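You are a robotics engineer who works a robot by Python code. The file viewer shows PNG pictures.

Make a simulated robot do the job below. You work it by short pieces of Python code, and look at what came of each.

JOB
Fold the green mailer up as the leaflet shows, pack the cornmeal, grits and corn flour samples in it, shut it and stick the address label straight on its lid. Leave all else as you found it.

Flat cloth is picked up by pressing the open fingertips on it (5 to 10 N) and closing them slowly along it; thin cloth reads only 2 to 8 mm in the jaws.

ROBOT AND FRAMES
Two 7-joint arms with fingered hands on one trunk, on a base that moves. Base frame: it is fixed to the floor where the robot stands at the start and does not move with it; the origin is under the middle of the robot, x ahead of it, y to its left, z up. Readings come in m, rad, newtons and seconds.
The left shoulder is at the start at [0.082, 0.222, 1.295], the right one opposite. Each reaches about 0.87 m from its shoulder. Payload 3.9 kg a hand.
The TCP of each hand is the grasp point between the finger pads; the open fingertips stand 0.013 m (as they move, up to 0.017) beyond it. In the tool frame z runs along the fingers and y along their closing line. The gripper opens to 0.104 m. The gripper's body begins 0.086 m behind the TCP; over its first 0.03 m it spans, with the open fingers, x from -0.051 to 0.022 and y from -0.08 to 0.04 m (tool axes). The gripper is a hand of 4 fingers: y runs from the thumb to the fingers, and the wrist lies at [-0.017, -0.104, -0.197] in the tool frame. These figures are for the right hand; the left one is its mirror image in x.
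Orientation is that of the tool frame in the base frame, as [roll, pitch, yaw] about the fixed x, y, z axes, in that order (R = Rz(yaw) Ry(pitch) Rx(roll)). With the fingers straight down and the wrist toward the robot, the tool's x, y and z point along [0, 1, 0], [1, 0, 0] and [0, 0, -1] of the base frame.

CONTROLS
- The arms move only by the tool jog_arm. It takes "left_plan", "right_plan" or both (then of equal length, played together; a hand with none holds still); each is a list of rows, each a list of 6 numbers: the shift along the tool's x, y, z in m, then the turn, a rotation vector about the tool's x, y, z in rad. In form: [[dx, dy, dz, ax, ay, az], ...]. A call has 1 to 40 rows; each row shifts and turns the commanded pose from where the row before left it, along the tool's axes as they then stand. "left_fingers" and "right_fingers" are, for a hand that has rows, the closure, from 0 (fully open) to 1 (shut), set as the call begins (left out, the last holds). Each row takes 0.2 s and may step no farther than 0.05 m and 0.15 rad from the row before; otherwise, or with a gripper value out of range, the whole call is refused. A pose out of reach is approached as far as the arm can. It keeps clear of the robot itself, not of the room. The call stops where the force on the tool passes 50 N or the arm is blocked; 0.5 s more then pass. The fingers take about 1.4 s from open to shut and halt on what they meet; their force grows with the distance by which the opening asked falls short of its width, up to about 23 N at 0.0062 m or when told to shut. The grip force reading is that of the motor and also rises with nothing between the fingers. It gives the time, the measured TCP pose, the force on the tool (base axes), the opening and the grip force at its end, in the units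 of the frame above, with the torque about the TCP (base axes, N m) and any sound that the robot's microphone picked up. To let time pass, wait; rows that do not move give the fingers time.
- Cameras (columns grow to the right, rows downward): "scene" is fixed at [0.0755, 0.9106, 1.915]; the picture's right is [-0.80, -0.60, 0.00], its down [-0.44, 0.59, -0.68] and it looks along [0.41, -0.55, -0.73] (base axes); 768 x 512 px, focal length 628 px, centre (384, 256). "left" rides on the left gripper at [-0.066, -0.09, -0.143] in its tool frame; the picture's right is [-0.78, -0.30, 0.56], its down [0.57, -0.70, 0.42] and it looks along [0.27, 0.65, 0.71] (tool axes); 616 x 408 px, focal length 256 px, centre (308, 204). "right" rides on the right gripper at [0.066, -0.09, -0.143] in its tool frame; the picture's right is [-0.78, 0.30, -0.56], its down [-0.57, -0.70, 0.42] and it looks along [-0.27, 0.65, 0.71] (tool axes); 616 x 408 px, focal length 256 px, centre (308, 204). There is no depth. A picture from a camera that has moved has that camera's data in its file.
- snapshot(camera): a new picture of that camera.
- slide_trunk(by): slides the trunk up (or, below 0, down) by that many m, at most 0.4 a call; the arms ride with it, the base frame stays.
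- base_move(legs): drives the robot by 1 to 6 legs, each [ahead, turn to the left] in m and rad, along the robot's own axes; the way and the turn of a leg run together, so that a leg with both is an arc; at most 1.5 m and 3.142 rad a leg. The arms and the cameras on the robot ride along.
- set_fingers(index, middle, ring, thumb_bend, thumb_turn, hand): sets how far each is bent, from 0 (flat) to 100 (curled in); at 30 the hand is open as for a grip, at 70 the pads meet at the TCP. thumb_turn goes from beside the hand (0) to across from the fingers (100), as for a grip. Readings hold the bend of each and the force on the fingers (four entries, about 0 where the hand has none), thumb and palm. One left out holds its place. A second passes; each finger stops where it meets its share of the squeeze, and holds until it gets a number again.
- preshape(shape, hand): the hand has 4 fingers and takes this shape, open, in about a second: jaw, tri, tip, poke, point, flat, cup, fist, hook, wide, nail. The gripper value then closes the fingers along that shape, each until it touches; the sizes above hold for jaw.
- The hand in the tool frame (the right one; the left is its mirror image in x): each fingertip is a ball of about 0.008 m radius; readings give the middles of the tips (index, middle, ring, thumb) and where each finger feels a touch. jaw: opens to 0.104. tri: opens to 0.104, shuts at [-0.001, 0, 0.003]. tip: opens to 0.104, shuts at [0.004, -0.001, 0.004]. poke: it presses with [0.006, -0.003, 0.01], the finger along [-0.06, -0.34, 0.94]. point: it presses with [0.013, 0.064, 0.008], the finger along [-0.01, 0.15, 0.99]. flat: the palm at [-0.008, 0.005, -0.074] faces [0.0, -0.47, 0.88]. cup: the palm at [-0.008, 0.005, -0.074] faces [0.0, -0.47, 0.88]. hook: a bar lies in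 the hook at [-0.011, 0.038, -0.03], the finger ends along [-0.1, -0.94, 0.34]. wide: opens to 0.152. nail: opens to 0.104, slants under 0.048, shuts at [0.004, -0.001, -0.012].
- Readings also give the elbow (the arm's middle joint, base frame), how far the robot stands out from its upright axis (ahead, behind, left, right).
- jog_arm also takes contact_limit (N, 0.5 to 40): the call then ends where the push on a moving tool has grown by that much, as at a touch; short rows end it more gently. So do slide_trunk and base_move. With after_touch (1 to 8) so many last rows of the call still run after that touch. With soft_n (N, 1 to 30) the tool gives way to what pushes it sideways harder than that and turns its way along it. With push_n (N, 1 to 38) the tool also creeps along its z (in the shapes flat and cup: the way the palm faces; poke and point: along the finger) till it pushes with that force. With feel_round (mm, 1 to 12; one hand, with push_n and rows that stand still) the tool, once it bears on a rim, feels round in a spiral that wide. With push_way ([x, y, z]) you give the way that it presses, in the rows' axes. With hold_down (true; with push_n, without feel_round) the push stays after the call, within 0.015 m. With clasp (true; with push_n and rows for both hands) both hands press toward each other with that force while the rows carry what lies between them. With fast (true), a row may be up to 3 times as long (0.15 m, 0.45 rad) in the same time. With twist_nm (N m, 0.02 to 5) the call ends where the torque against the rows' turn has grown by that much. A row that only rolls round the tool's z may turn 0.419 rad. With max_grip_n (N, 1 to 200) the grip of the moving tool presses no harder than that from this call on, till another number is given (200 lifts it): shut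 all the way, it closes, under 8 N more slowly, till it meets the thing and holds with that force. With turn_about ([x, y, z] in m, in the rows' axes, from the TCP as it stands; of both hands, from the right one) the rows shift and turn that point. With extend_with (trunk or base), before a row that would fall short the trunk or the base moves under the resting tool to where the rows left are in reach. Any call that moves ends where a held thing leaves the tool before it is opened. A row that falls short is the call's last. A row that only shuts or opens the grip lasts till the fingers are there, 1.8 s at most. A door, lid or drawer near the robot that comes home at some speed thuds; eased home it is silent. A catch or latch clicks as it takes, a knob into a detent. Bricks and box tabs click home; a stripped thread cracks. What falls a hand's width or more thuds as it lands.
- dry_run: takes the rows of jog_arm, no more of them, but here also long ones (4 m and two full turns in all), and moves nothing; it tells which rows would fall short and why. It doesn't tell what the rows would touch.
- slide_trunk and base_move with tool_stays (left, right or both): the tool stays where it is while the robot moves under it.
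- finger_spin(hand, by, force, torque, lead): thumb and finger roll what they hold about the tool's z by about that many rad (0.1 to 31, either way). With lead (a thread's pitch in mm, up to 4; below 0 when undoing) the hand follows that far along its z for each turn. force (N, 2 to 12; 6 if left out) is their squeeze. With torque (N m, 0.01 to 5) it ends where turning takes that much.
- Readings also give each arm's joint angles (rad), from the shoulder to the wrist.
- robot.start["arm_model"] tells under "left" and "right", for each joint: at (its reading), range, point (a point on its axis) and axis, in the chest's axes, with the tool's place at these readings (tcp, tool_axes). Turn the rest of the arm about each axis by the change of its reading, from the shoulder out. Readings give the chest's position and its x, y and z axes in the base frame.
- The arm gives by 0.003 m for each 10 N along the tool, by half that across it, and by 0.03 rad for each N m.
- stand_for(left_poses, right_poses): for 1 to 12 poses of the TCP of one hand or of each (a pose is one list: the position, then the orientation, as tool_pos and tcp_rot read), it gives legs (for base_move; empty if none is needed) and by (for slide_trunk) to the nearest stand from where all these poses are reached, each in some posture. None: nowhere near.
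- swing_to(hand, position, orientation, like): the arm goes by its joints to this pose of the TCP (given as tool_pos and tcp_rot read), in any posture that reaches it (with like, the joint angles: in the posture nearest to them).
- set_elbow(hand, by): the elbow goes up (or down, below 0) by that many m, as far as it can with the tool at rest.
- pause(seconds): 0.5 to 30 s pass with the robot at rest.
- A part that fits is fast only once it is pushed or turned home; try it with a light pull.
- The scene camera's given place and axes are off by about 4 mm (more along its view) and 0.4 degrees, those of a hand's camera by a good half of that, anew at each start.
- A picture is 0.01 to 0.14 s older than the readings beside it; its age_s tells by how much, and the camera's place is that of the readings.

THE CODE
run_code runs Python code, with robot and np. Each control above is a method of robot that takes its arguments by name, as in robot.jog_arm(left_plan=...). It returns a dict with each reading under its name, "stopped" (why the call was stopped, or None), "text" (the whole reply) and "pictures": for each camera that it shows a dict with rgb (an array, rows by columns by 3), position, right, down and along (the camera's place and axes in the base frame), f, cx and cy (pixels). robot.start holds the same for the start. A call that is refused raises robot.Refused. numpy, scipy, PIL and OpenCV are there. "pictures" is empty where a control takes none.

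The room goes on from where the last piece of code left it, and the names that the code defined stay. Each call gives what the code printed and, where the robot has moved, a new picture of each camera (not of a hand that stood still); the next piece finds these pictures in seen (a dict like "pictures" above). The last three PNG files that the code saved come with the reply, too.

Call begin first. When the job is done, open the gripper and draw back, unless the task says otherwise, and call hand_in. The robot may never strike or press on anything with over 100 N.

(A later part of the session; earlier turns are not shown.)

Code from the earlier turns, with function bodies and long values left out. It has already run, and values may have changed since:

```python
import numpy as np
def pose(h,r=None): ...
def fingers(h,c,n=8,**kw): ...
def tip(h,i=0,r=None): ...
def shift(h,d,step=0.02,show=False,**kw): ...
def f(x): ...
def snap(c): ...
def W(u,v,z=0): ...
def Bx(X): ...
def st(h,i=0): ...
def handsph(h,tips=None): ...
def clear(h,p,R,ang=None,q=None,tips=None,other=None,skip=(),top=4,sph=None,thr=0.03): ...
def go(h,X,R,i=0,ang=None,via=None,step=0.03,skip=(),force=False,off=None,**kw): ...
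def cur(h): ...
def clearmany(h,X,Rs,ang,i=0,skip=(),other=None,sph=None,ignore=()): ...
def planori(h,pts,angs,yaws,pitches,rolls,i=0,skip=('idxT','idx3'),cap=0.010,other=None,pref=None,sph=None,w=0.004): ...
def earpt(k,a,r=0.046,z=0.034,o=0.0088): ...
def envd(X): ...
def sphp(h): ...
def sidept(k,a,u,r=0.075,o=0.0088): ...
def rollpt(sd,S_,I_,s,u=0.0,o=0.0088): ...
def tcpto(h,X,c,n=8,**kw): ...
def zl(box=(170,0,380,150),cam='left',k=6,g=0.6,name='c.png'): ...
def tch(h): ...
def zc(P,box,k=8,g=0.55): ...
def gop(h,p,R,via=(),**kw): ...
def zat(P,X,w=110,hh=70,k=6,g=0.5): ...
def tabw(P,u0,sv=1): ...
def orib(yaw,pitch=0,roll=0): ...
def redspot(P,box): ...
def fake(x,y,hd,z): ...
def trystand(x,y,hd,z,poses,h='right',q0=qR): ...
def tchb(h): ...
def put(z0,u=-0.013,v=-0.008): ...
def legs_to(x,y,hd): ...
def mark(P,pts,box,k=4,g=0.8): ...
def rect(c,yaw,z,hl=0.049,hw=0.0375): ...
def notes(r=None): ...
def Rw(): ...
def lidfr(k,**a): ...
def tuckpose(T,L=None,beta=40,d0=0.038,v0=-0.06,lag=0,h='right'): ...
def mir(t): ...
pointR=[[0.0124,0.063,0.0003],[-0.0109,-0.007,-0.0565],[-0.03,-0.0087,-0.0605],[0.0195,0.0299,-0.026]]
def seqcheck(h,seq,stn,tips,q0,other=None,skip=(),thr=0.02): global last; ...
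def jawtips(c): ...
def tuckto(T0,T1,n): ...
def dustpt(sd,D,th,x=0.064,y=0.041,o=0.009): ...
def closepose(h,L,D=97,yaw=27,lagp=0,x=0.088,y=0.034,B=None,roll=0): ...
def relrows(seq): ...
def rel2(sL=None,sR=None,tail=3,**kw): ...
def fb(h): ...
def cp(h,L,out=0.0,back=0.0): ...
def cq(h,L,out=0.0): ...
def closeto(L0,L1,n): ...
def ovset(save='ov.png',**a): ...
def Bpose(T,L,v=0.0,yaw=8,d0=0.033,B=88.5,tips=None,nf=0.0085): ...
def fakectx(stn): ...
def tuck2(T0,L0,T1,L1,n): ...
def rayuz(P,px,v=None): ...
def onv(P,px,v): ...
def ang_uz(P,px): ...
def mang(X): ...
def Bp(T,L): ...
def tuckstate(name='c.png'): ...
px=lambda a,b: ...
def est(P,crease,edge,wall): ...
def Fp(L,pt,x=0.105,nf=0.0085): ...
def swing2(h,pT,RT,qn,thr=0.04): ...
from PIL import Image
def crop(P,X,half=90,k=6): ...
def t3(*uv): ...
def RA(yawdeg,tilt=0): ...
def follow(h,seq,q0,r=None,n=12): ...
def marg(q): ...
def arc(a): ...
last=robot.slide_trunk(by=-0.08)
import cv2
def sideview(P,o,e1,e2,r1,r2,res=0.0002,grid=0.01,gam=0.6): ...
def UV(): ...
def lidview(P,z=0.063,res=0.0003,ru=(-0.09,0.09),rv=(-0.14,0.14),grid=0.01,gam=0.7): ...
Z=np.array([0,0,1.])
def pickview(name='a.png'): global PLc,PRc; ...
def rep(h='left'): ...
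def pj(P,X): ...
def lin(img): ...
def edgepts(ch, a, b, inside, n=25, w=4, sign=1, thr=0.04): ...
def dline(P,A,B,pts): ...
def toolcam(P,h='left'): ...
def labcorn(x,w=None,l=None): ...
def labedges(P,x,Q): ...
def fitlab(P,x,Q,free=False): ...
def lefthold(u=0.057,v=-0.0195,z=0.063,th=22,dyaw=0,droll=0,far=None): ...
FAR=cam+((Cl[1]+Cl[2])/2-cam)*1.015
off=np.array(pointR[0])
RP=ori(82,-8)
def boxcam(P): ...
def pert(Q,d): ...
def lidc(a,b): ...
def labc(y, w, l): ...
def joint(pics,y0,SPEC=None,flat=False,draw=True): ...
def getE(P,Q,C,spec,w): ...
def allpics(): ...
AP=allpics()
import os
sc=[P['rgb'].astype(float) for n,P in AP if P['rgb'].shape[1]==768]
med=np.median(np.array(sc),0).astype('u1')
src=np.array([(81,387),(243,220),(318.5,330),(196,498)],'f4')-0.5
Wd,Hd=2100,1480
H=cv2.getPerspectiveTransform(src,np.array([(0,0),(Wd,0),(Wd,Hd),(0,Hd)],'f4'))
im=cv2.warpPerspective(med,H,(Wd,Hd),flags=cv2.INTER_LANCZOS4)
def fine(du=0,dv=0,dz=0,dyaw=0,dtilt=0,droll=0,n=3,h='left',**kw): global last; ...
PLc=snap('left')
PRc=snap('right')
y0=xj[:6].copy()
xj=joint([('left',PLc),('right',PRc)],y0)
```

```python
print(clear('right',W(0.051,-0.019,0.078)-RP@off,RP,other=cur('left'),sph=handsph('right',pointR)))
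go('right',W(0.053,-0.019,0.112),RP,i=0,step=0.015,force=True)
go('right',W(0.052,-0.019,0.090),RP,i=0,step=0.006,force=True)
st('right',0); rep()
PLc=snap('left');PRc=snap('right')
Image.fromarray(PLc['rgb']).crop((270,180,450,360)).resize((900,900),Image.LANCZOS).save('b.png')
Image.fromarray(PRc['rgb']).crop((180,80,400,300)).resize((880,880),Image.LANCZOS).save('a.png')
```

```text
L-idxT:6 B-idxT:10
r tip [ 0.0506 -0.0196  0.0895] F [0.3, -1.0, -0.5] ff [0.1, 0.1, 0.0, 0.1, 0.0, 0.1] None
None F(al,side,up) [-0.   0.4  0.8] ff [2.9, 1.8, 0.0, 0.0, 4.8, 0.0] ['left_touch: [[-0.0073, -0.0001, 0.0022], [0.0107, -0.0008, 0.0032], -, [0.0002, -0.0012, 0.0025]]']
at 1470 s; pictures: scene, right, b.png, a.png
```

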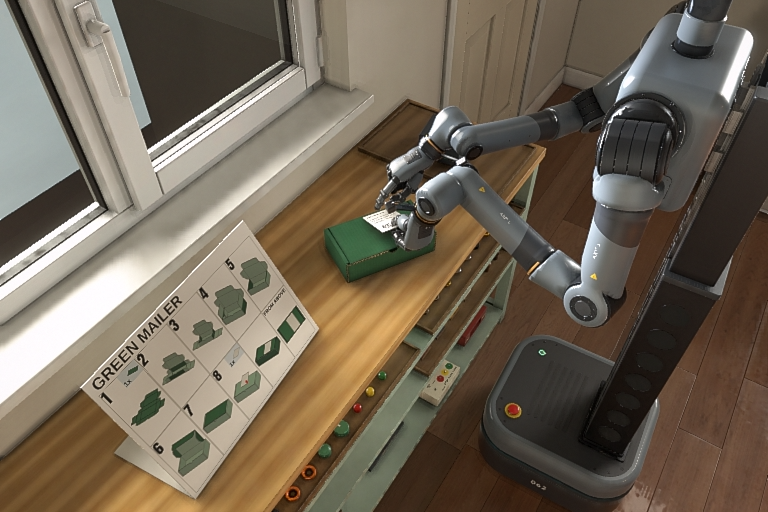

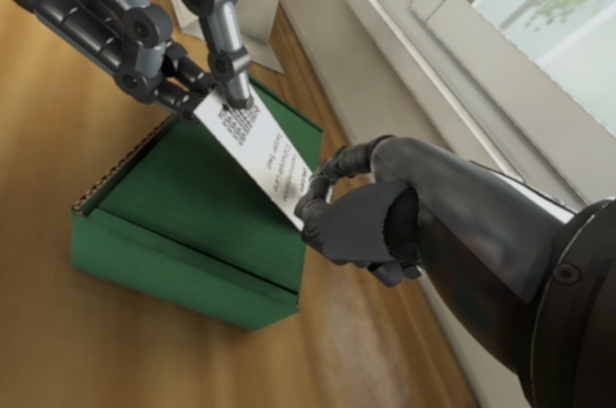

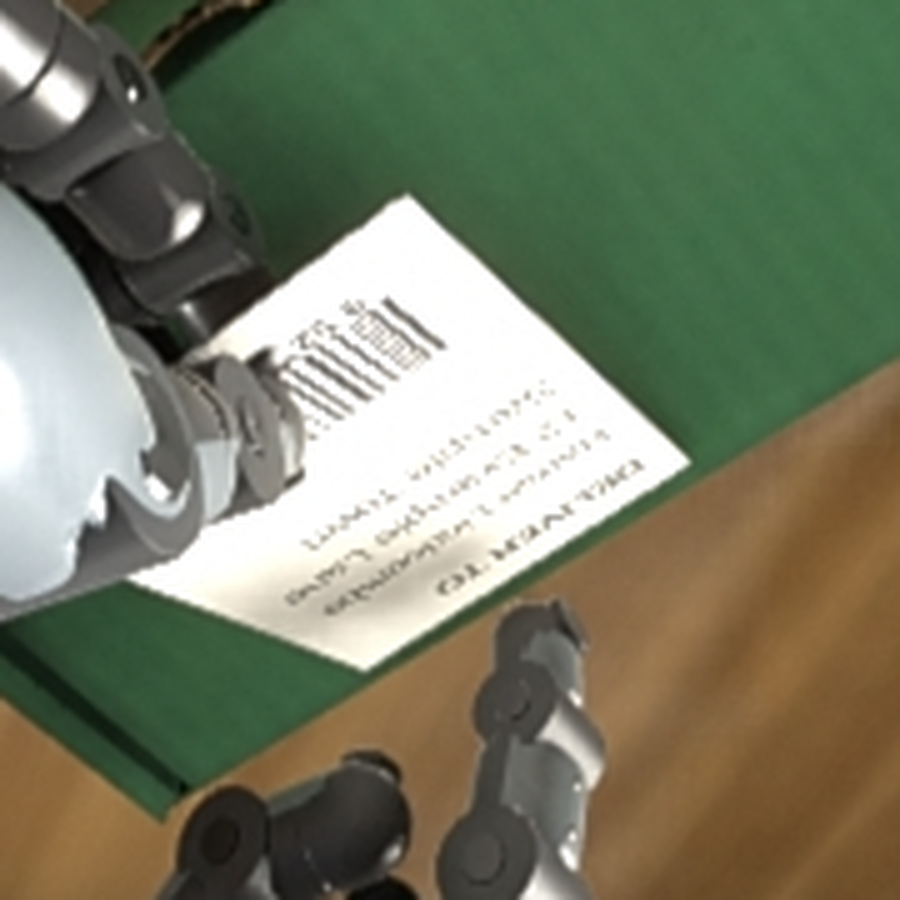

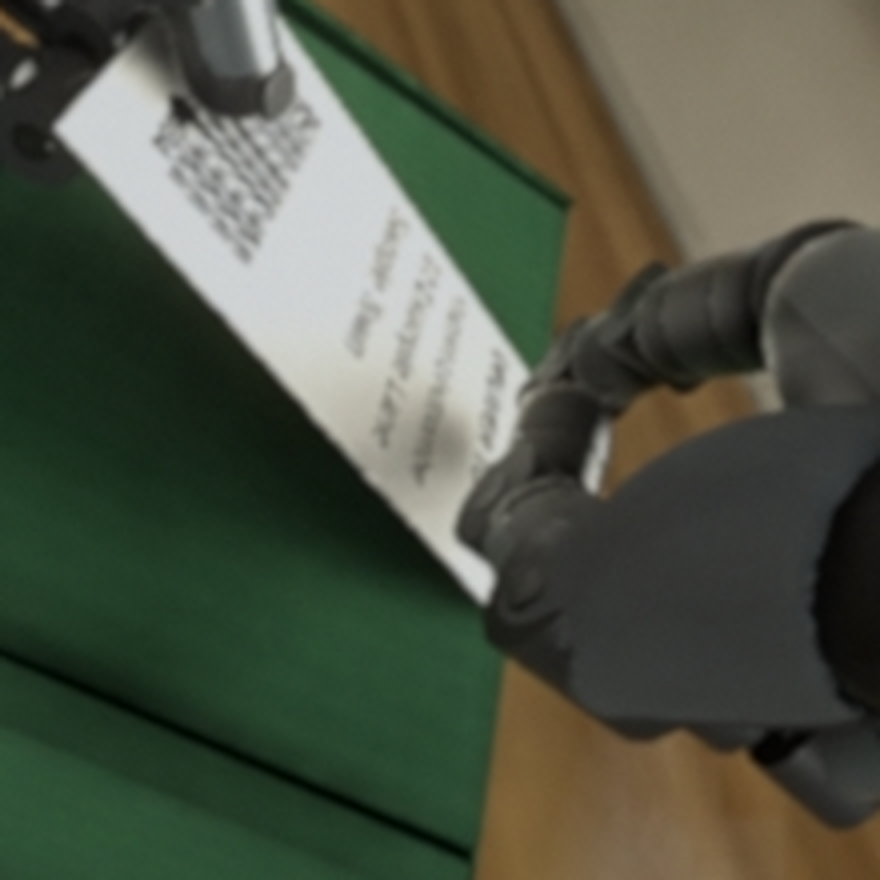

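```python
print(fine(0.0002,0,-0.0013,n=2)); rep()
shift('right',-Z*0.009,step=0.003,contact_limit=2); st('right',0)
for k in range(9):
    shift('right',-Z*0.001,step=0.001); st('right',0)
    if last['right_finger forces'][0]>1.8: break
rep(); print(tch('right'))
PLc=snap('left')
Image.fromarray(PLc['rgb']).crop((270,180,450,360)).resize((900,900),Image.LANCZOS).save('b.png')
```

```text
None
None F(al,side,up) [-0.1 -0.4 -0.1] ff [2.9, 2.0, 0.0, 0.0, 4.8, 0.0] ['left_touch: [[-0.0077, 0.0, 0.0015], [0.011, -0.001, 0.003], -, [0.0, -0.0011, 0.0031]]']
r tip [ 0.0507 -0.0188  0.0796] F [0.2, 0.9, -0.7] ff [0.0, 0.0, 0.0, 0.0, 0.1, 0.1] None
r tip [ 0.0509 -0.0194  0.079 ] F [-0.1, 0.8, -0.3] ff [0.1, 0.0, 0.0, 0.1, 0.1, 0.0] None
r tip [ 0.0508 -0.0194  0.0789] F [0.2, -0.3, 0.0] ff [0.0, 0.0, 0.0, 0.0, 0.0, 0.1] None
r tip [ 0.0515 -0.0188  0.078 ] F [-0.1, -0.3, 0.2] ff [0.0, 0.1, 0.0, 0.1, 0.0, 0.1] None
r tip [ 0.0512 -0.0189  0.0774] F [-0.5, -0.3, -0.2] ff [0.0, 0.1, 0.0, 0.0, 0.0, 0.0] None
r tip [ 0.051  -0.0186  0.0759] F [0.3, -0.4, 0.7] ff [0.8, 0.1, 0.0, 0.0, 0.0, 0.1] None
r tip [ 0.0509 -0.0197  0.0754] F [1.0, -0.2, 2.6] ff [2.4, 0.0, 0.0, 0.0, 0.1, 0.0] None
None F(al,side,up) [-0.4 -0.1  0.4] ff [3.0, 1.9, 0.1, 0.0, 4.7, 0.2] ['left_touch: [[-0.0078, 0.0, 0.002], [0.0105, -0.0027, 0.003], -, [0.0003, -0.001, 0.0032]]']
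 touch 0 [ 0.0489 -0.0205  0.0697] tip [ 0.0509 -0.0197  0.0754] 2.4
None
at 1475 s; pictures: scene, right, b.png
```

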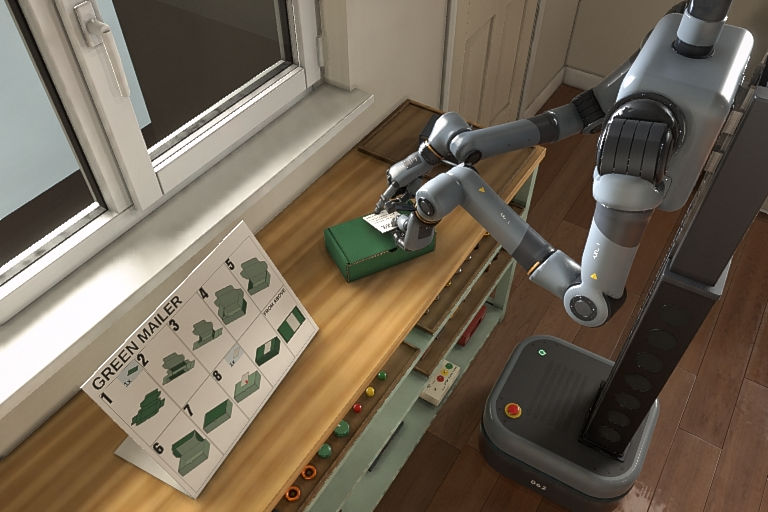

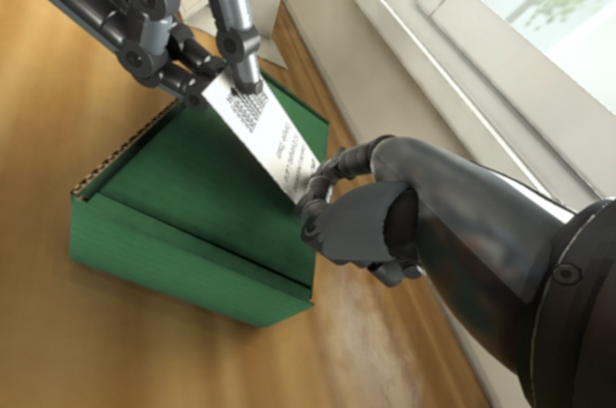

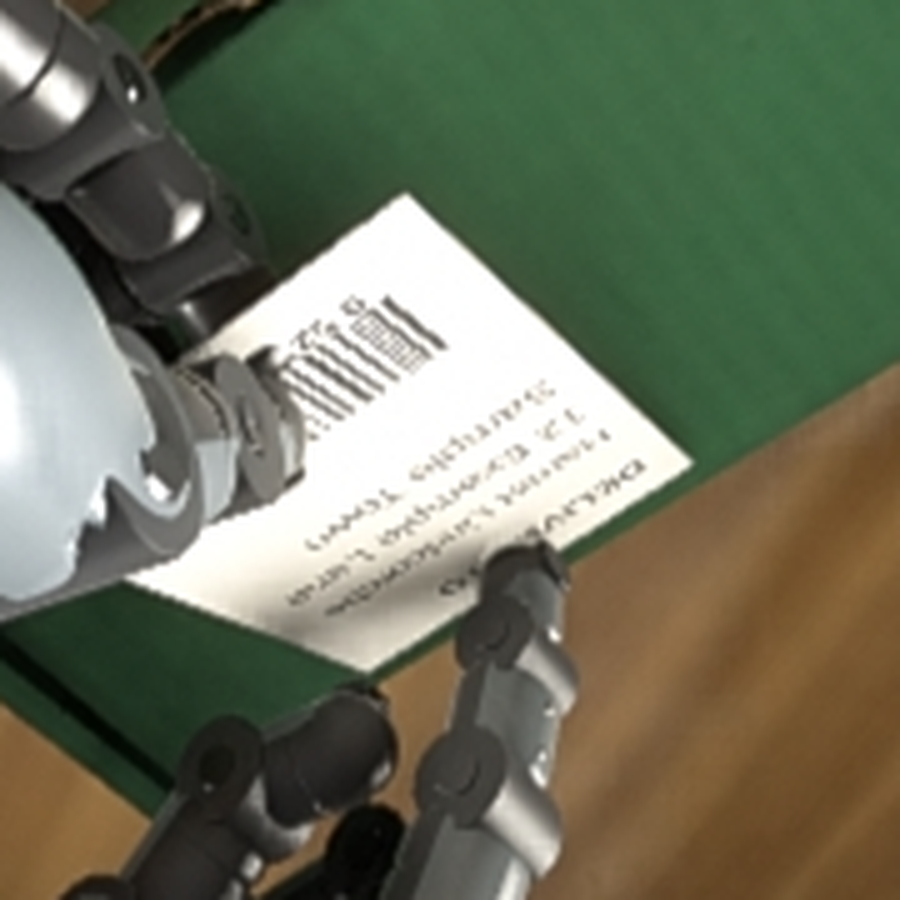

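```python
p,R=pose('right'); way=[float(a) for a in R.T@(-Z)]
last=robot.jog_arm(right_plan=[[0]*6]*5,push_n=3,push_way=way,hold_down=True)
st('right',0)
fingers('left',0.94,n=5); rep(); print(last['left_finger_gap'],last['left_fingertips']); st('right',0)
PLc=snap('left');PRc=snap('right')
Image.fromarray(PLc['rgb']).crop((270,180,450,360)).resize((900,900),Image.LANCZOS).save('b.png')
Image.fromarray(PRc['rgb']).crop((60,0,360,300)).resize((900,900),Image.LANCZOS).save('a.png')
```

```text
r tip [ 0.0511 -0.0211  0.0757] F [1.14, 0.49, 2.62] ff [3.0, 0.0, 0.0, 0.1, 0.0, 0.0] None
None F(al,side,up) [ 0.4 -0.4  0. ] ff [0.2, 0.1, 0.1, 0.1, 0.1, 0.0] []
0.0046 [[-0.0076, 0.0103, 0.0029], [0.011, 0.009, 0.0043], [0.0303, -0.0049, -0.0642], [-0.0008, -0.0108, 0.0029]]
r tip [ 0.0496 -0.0178  0.0761] F [0.91, 0.1, 3.69] ff [3.6, 0.0, 0.0, 0.0, 0.0, 0.0] None
at 1478 s; pictures: scene, left, b.png, a.png
```

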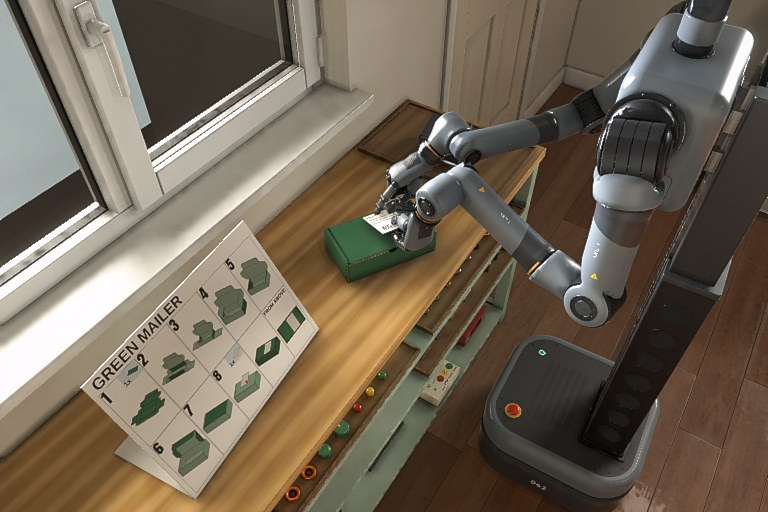

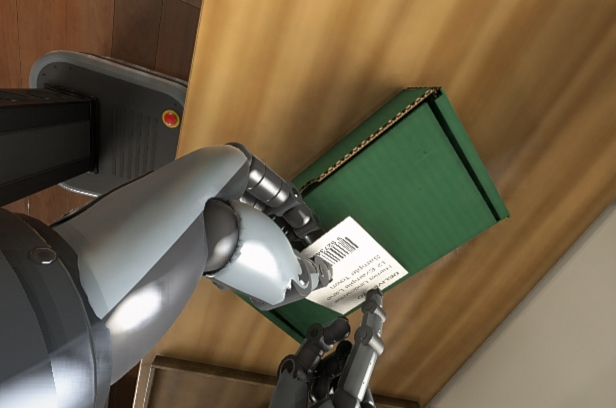

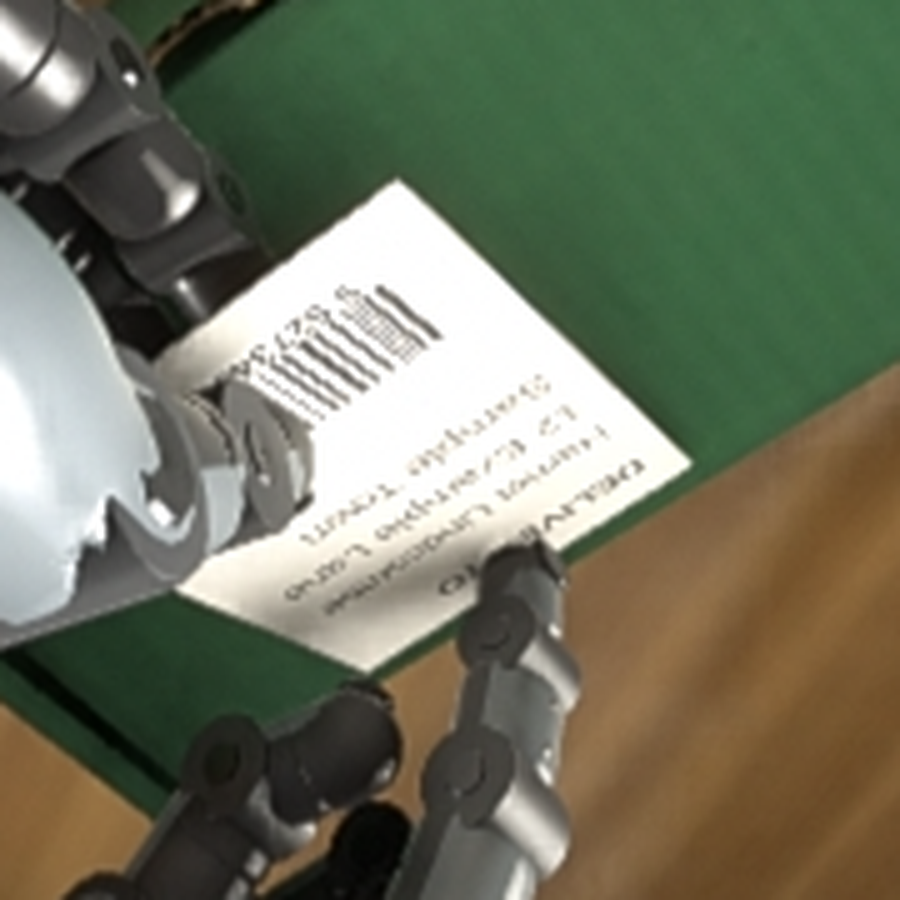

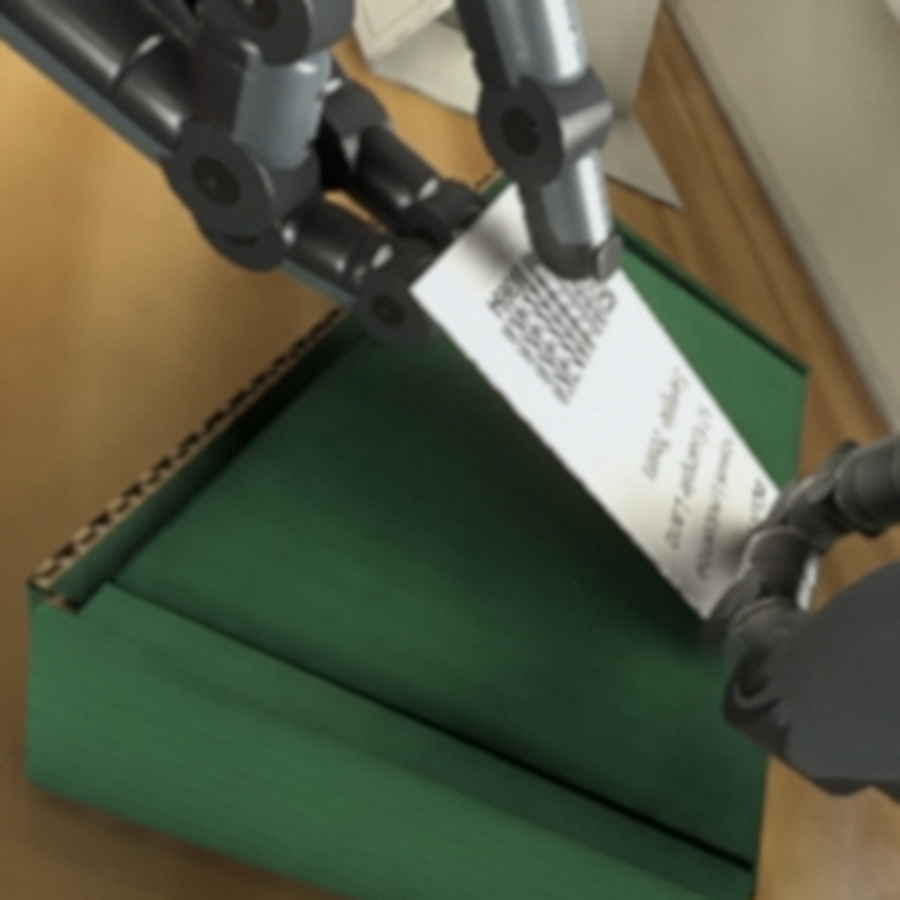

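```python
U,V=UV()
for k in range(3):
    shift('left',-U*0.004-Z*0.0012,step=0.001); rep(); st('right',0)
print(Bx(tip('left',0)),Bx(tip('left',1)))
PLc=snap('left');PRc=snap('right')
Image.fromarray(PLc['rgb']).crop((270,180,450,360)).resize((900,900),Image.LANCZOS).save('b.png')
Image.fromarray(PRc['rgb']).crop((60,0,360,300)).resize((900,900),Image.LANCZOS).save('a.png')
```

```text
None F(al,side,up) [-0.7  0.5  0.2] ff [0.1, 0.1, 0.1, 0.0, 0.0, 0.0] []
r tip [ 0.0494 -0.0196  0.0759] F [0.7, 0.7, 1.8] ff [2.6, 0.0, 0.1, 0.0, 0.0, 0.0] None
None F(al,side,up) [-0.5 -0.6  0.7] ff [0.1, 0.0, 0.0, 0.0, 0.1, 0.1] []
r tip [ 0.0505 -0.0204  0.0748] F [0.2, 0.5, 3.0] ff [2.4, 0.0, 0.1, 0.0, 0.0, 0.0] None
None F(al,side,up) [0.6 0.4 0.5] ff [0.1, 0.1, 0.0, 0.0, 0.1, 0.0] []
r tip [ 0.0513 -0.0197  0.0743] F [-0.4, -0.3, 3.3] ff [2.3, 0.0, 0.0, 0.1, 0.1, 0.0] None
[-0.054507   -0.01330738  0.09104224] [-0.05277937 -0.03192266  0.09073117]
at 1482 s; pictures: scene, left, b.png, a.png
```

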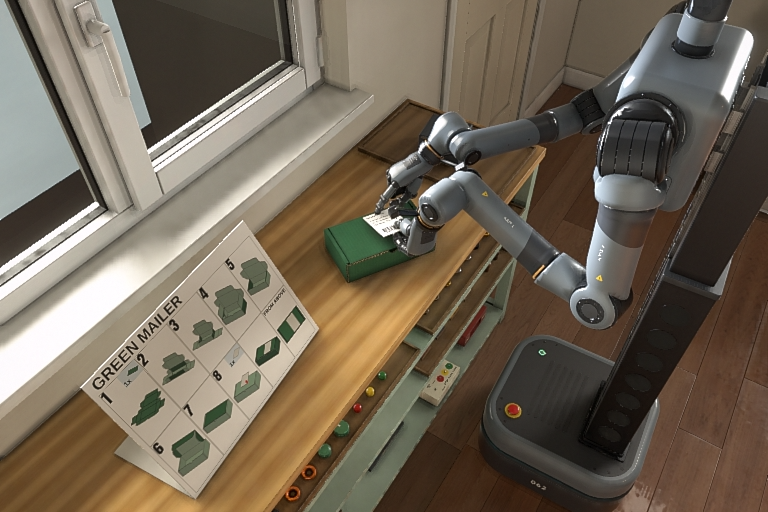

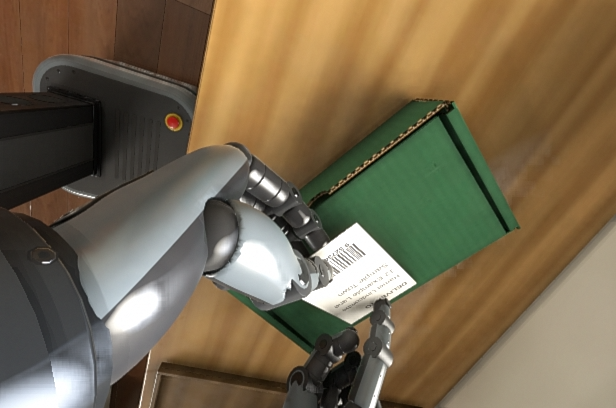

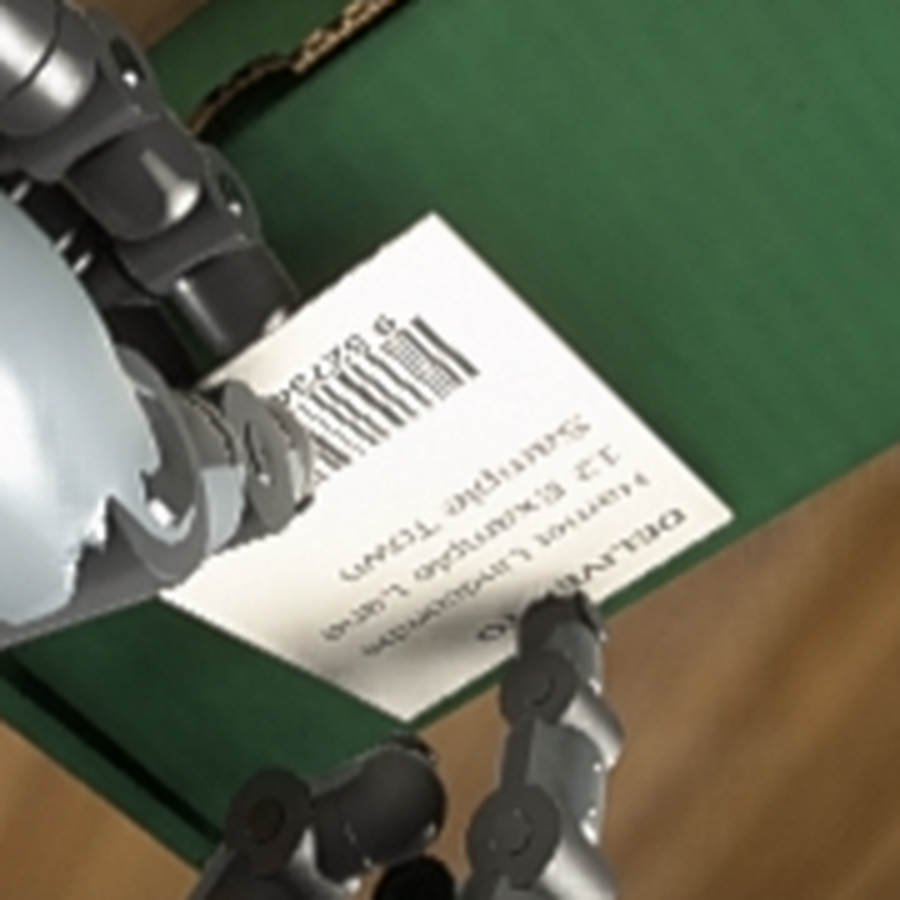

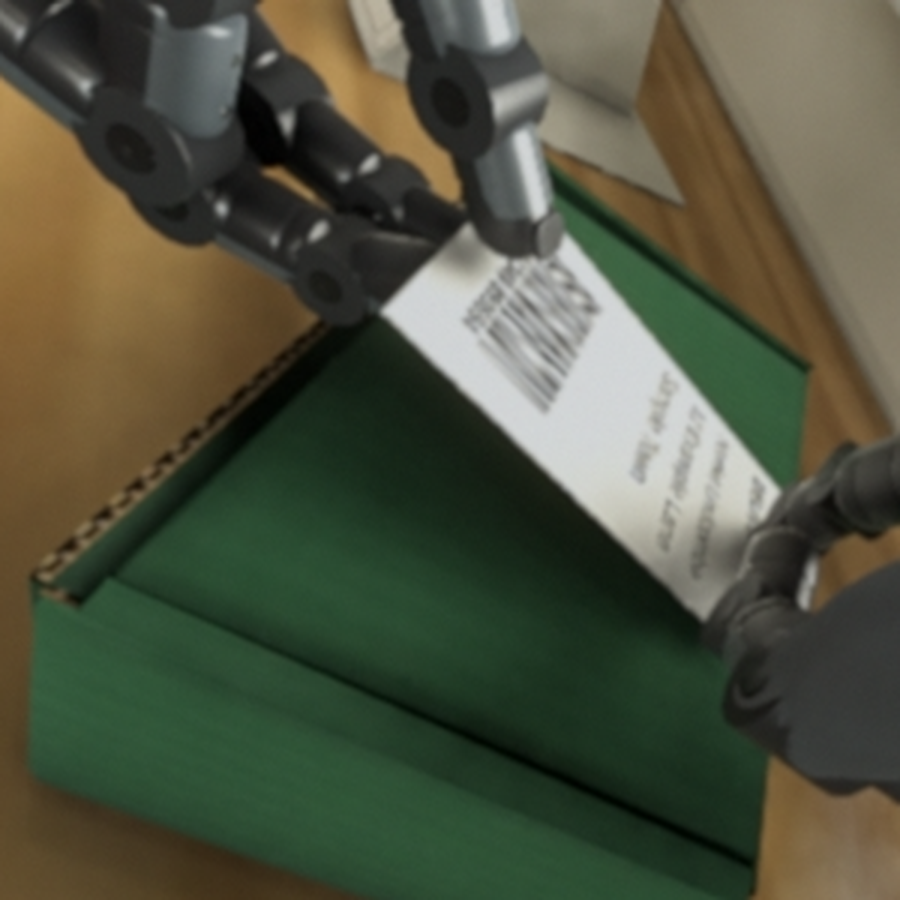

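```python
for d in [(-0.002,-0.003),(-0.0015,-0.003),(-0.0015,-0.003)]:
    shift('left',U*d[0]+Z*d[1],step=0.001); rep(); st('right',0)
    if max(last['left_finger forces'])>0.6: break
print(Bx(tip('left',0)),Bx(tip('left',1)))
PLc=snap('left');PRc=snap('right')
Image.fromarray(PLc['rgb']).crop((270,180,450,360)).resize((900,900),Image.LANCZOS).save('b.png')
Image.fromarray(PRc['rgb']).crop((60,0,360,300)).resize((900,900),Image.LANCZOS).save('a.png')
```

```text
None F(al,side,up) [-0.2  0.5  0.1] ff [0.3, 0.1, 0.0, 0.0, 0.0, 0.1] []
r tip [ 0.0499 -0.0206  0.0744] F [-0.9, -0.3, 3.1] ff [2.9, 0.0, 0.0, 0.0, 0.0, 0.0] None
None F(al,side,up) [-0.8  0.6  0. ] ff [0.1, 0.1, 0.0, 0.1, 0.0, 0.0] []
r tip [ 0.0495 -0.0211  0.0741] F [-0.2, 0.2, 2.5] ff [2.3, 0.0, 0.0, 0.1, 0.0, 0.0] None
None F(al,side,up) [-0.8 -0.7 -0.1] ff [0.1, 0.2, 0.0, 0.0, 0.0, 0.0] []
r tip [ 0.0495 -0.0211  0.0738] F [-1.8, 0.0, 2.6] ff [2.2, 0.0, 0.0, 0.0, 0.1, 0.0] None
[-0.05956979 -0.01391511  0.08195032] [-0.05782356 -0.03252833  0.08162064]
at 1485 s; pictures: scene, left, b.png, a.png
```

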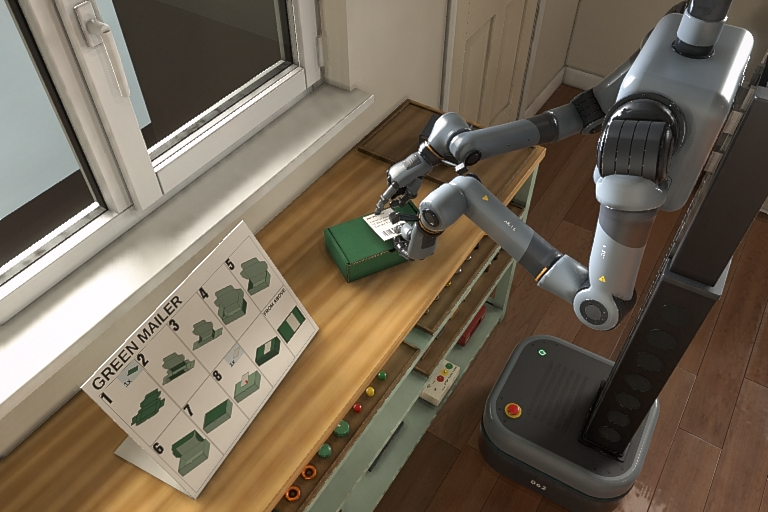

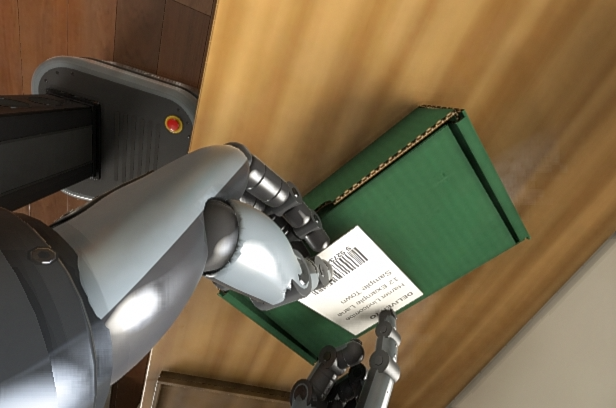

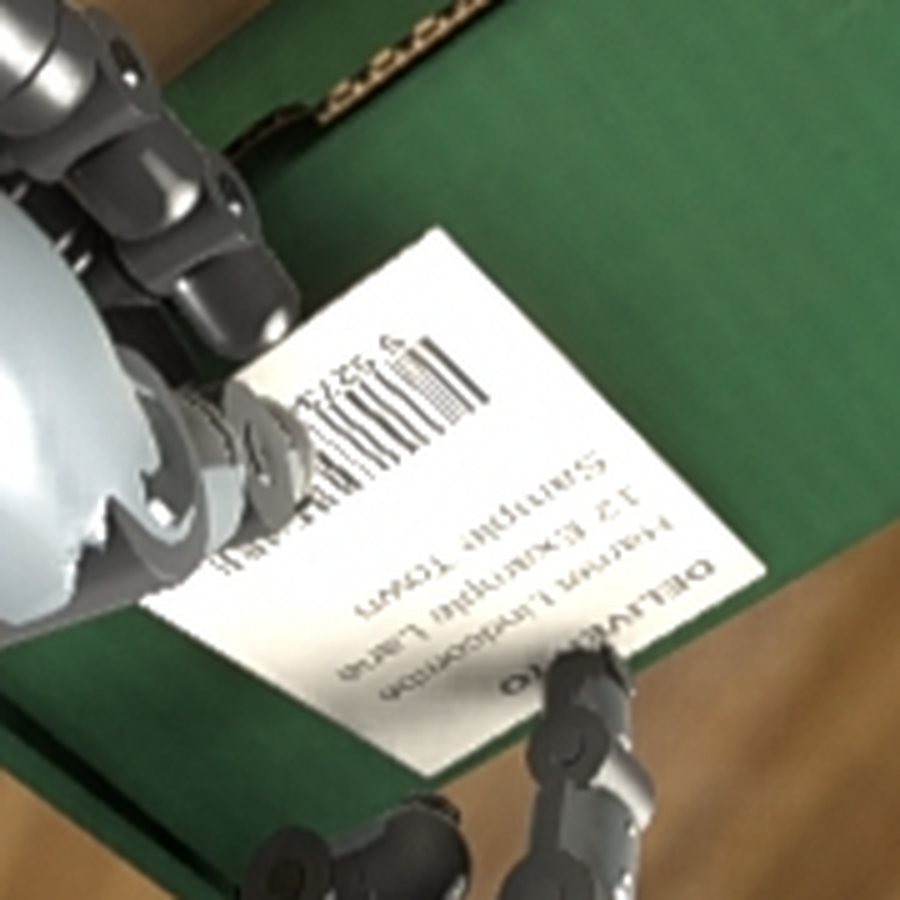

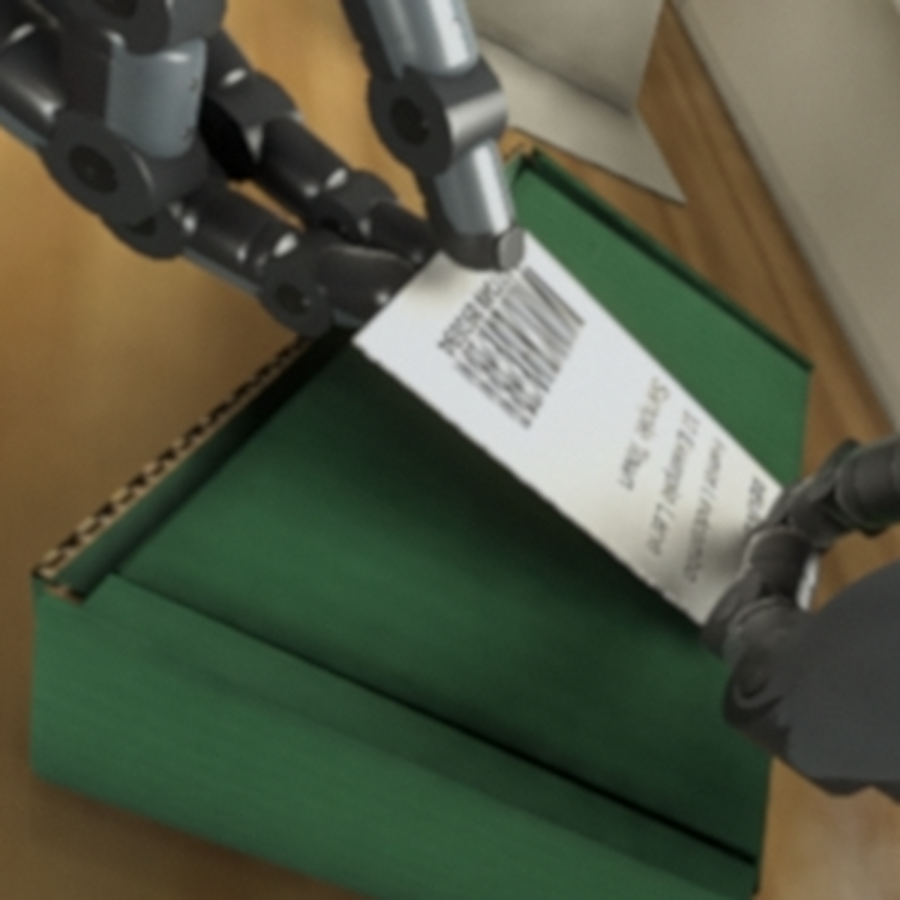

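```python
for d in [(-0.002,-0.003),(-0.002,-0.002),(-0.003,-0.001),(-0.004,0),(-0.008,0)]:
    shift('left',U*d[0]+Z*d[1],step=0.001 if d[0]>-0.005 else 0.002); rep(); st('right',0)
    if max(last['left_finger forces'])>0.8: break
print(Bx(tip('left',0)),Bx(tip('left',1)))
PLc=snap('left');PRc=snap('right')
Image.fromarray(PLc['rgb']).crop((280,190,480,390)).resize((900,900),Image.LANCZOS).save('b.png')
Image.fromarray(PRc['rgb']).crop((60,0,360,300)).resize((900,900),Image.LANCZOS).save('a.png')
```

```text
None F(al,side,up) [-0.5 -1.2  2.5] ff [0.0, 2.7, 0.0, 0.0, 0.0, 0.0] ['left_touch: [-, [0.0113, 0.025, 0.0014], -, -]']
r tip [ 0.0489 -0.0203  0.0725] F [0.2, 0.2, 1.8] ff [1.9, 0.0, 0.0, 0.0, 0.0, 0.1] None
[-0.06262284 -0.01357185  0.08006544] [-0.06185212 -0.03192023  0.080548  ]
at 1487 s; pictures: scene, right, left, b.png, a.png
```

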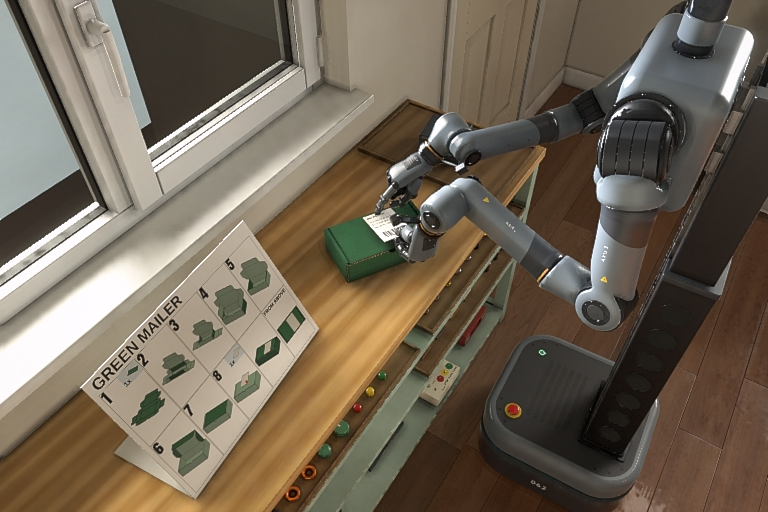

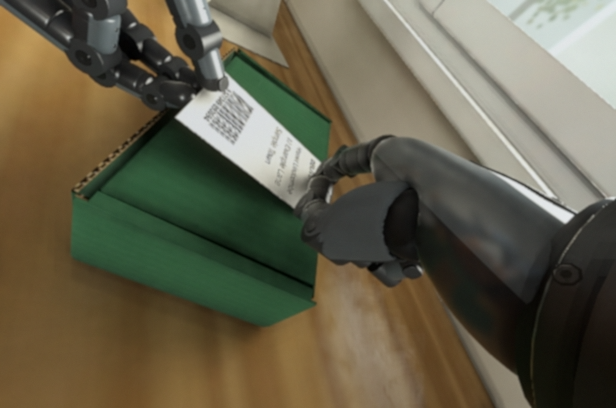

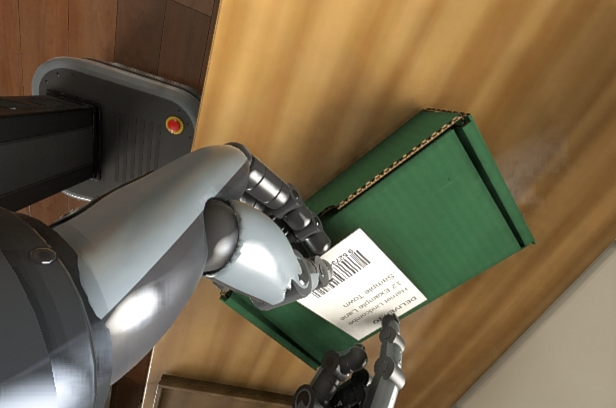

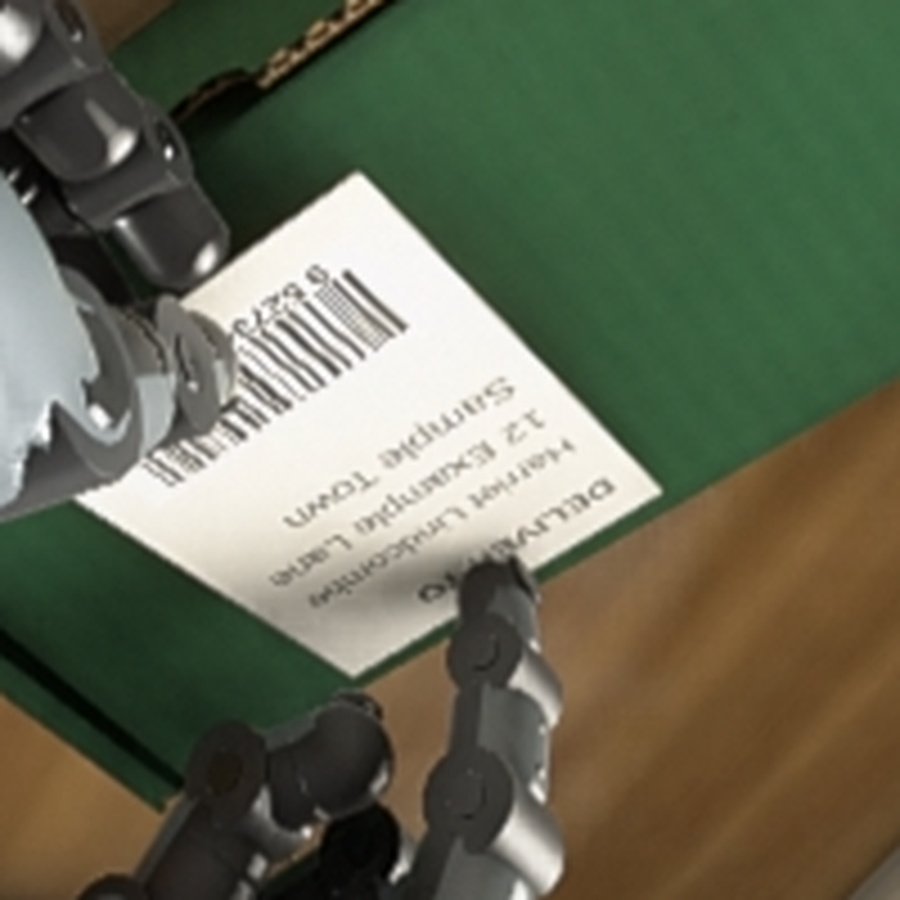

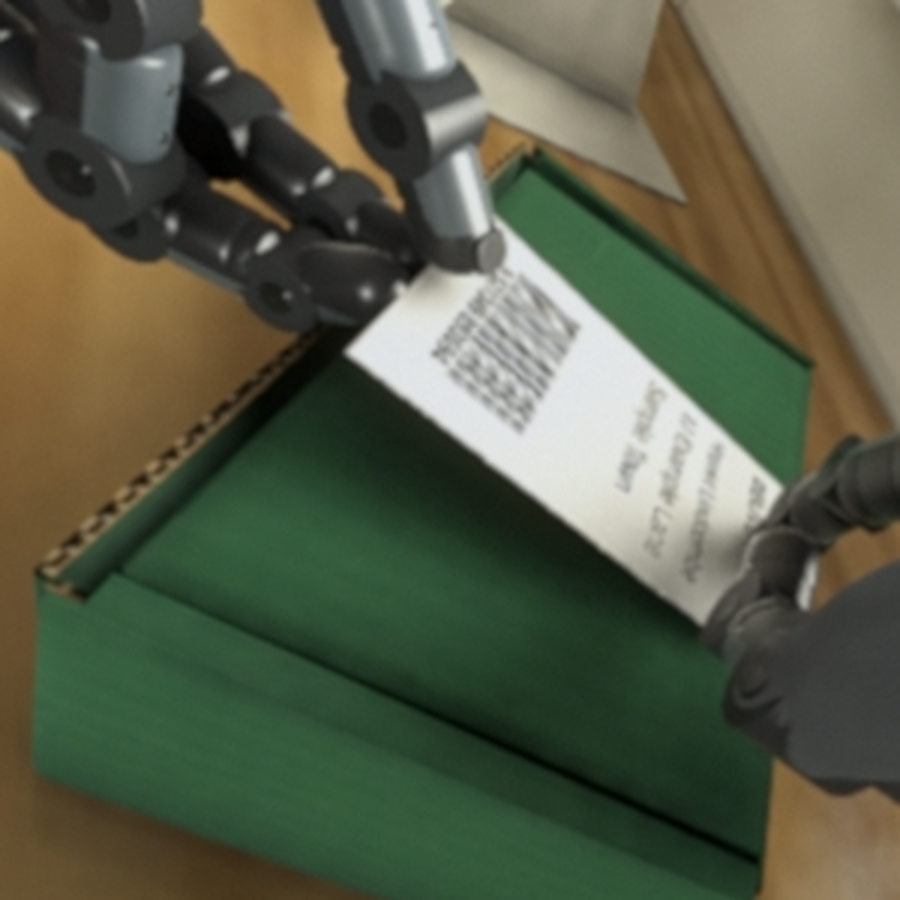

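```python
for d in [(-0.0005,0.0018),(-0.003,0),(-0.003,0),(-0.004,0),(-0.008,0)]:
    shift('left',U*d[0]+Z*d[1],step=0.001 if d[0]>-0.005 else 0.002); rep(); st('right',0)
    if max(last['left_finger forces'])>1.5: break
print(Bx(tip('left',0)),Bx(tip('left',1)))
PLc=snap('left');PRc=snap('right')
Image.fromarray(PLc['rgb']).crop((280,190,480,390)).resize((900,900),Image.LANCZOS).save('b.png')
Image.fromarray(PRc['rgb']).crop((60,0,360,300)).resize((900,900),Image.LANCZOS).save('a.png')
```

```text
None F(al,side,up) [-0.7 -0.9  0.2] ff [0.3, 0.8, 0.0, 0.1, 0.0, 0.1] ['left_touch: [[-0.0081, 0.0019, 0.0071], [0.0113, 0.0265, 0.0041], -, -]']
r tip [ 0.0499 -0.0214  0.072 ] F [0.0, -1.0, 3.3] ff [3.4, 0.0, 0.1, 0.1, 0.0, 0.0] None
None F(al,side,up) [-0.4  0.3 -1.4] ff [0.2, 0.0, 0.1, 0.1, 0.1, 0.0] []
r tip [ 0.0502 -0.0215  0.0718] F [0.1, 0.8, 1.9] ff [2.1, 0.1, 0.0, 0.0, 0.0, 0.0] None
None F(al,side,up) [ 0.2  0.5 -0.5] ff [0.1, 0.0, 0.1, 0.0, 0.0, 0.0] []
r tip [ 0.051  -0.0203  0.0722] F [-0.3, 0.3, 2.0] ff [2.5, 0.1, 0.1, 0.0, 0.0, 0.1] None
None F(al,side,up) [-0.8  0.7  0.4] ff [0.1, 0.0, 0.0, 0.0, 0.0, 0.0] []
r tip [ 0.0508 -0.0196  0.0712] F [-0.7, -0.7, 2.2] ff [1.9, 0.0, 0.0, 0.0, 0.1, 0.1] None
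None F(al,side,up) [ 0.4 -0.7 -0.1] ff [0.0, 0.1, 0.0, 0.0, 0.0, 0.0] []
r tip [ 0.0487 -0.0203  0.0716] F [0.4, -0.4, 2.4] ff [2.7, 0.0, 0.0, 0.0, 0.0, 0.0] None
[-0.07870162 -0.01287443  0.07891912] [-0.07890043 -0.03236468  0.07827068]
at 1492 s; pictures: scene, right, left, b.png, a.png
```

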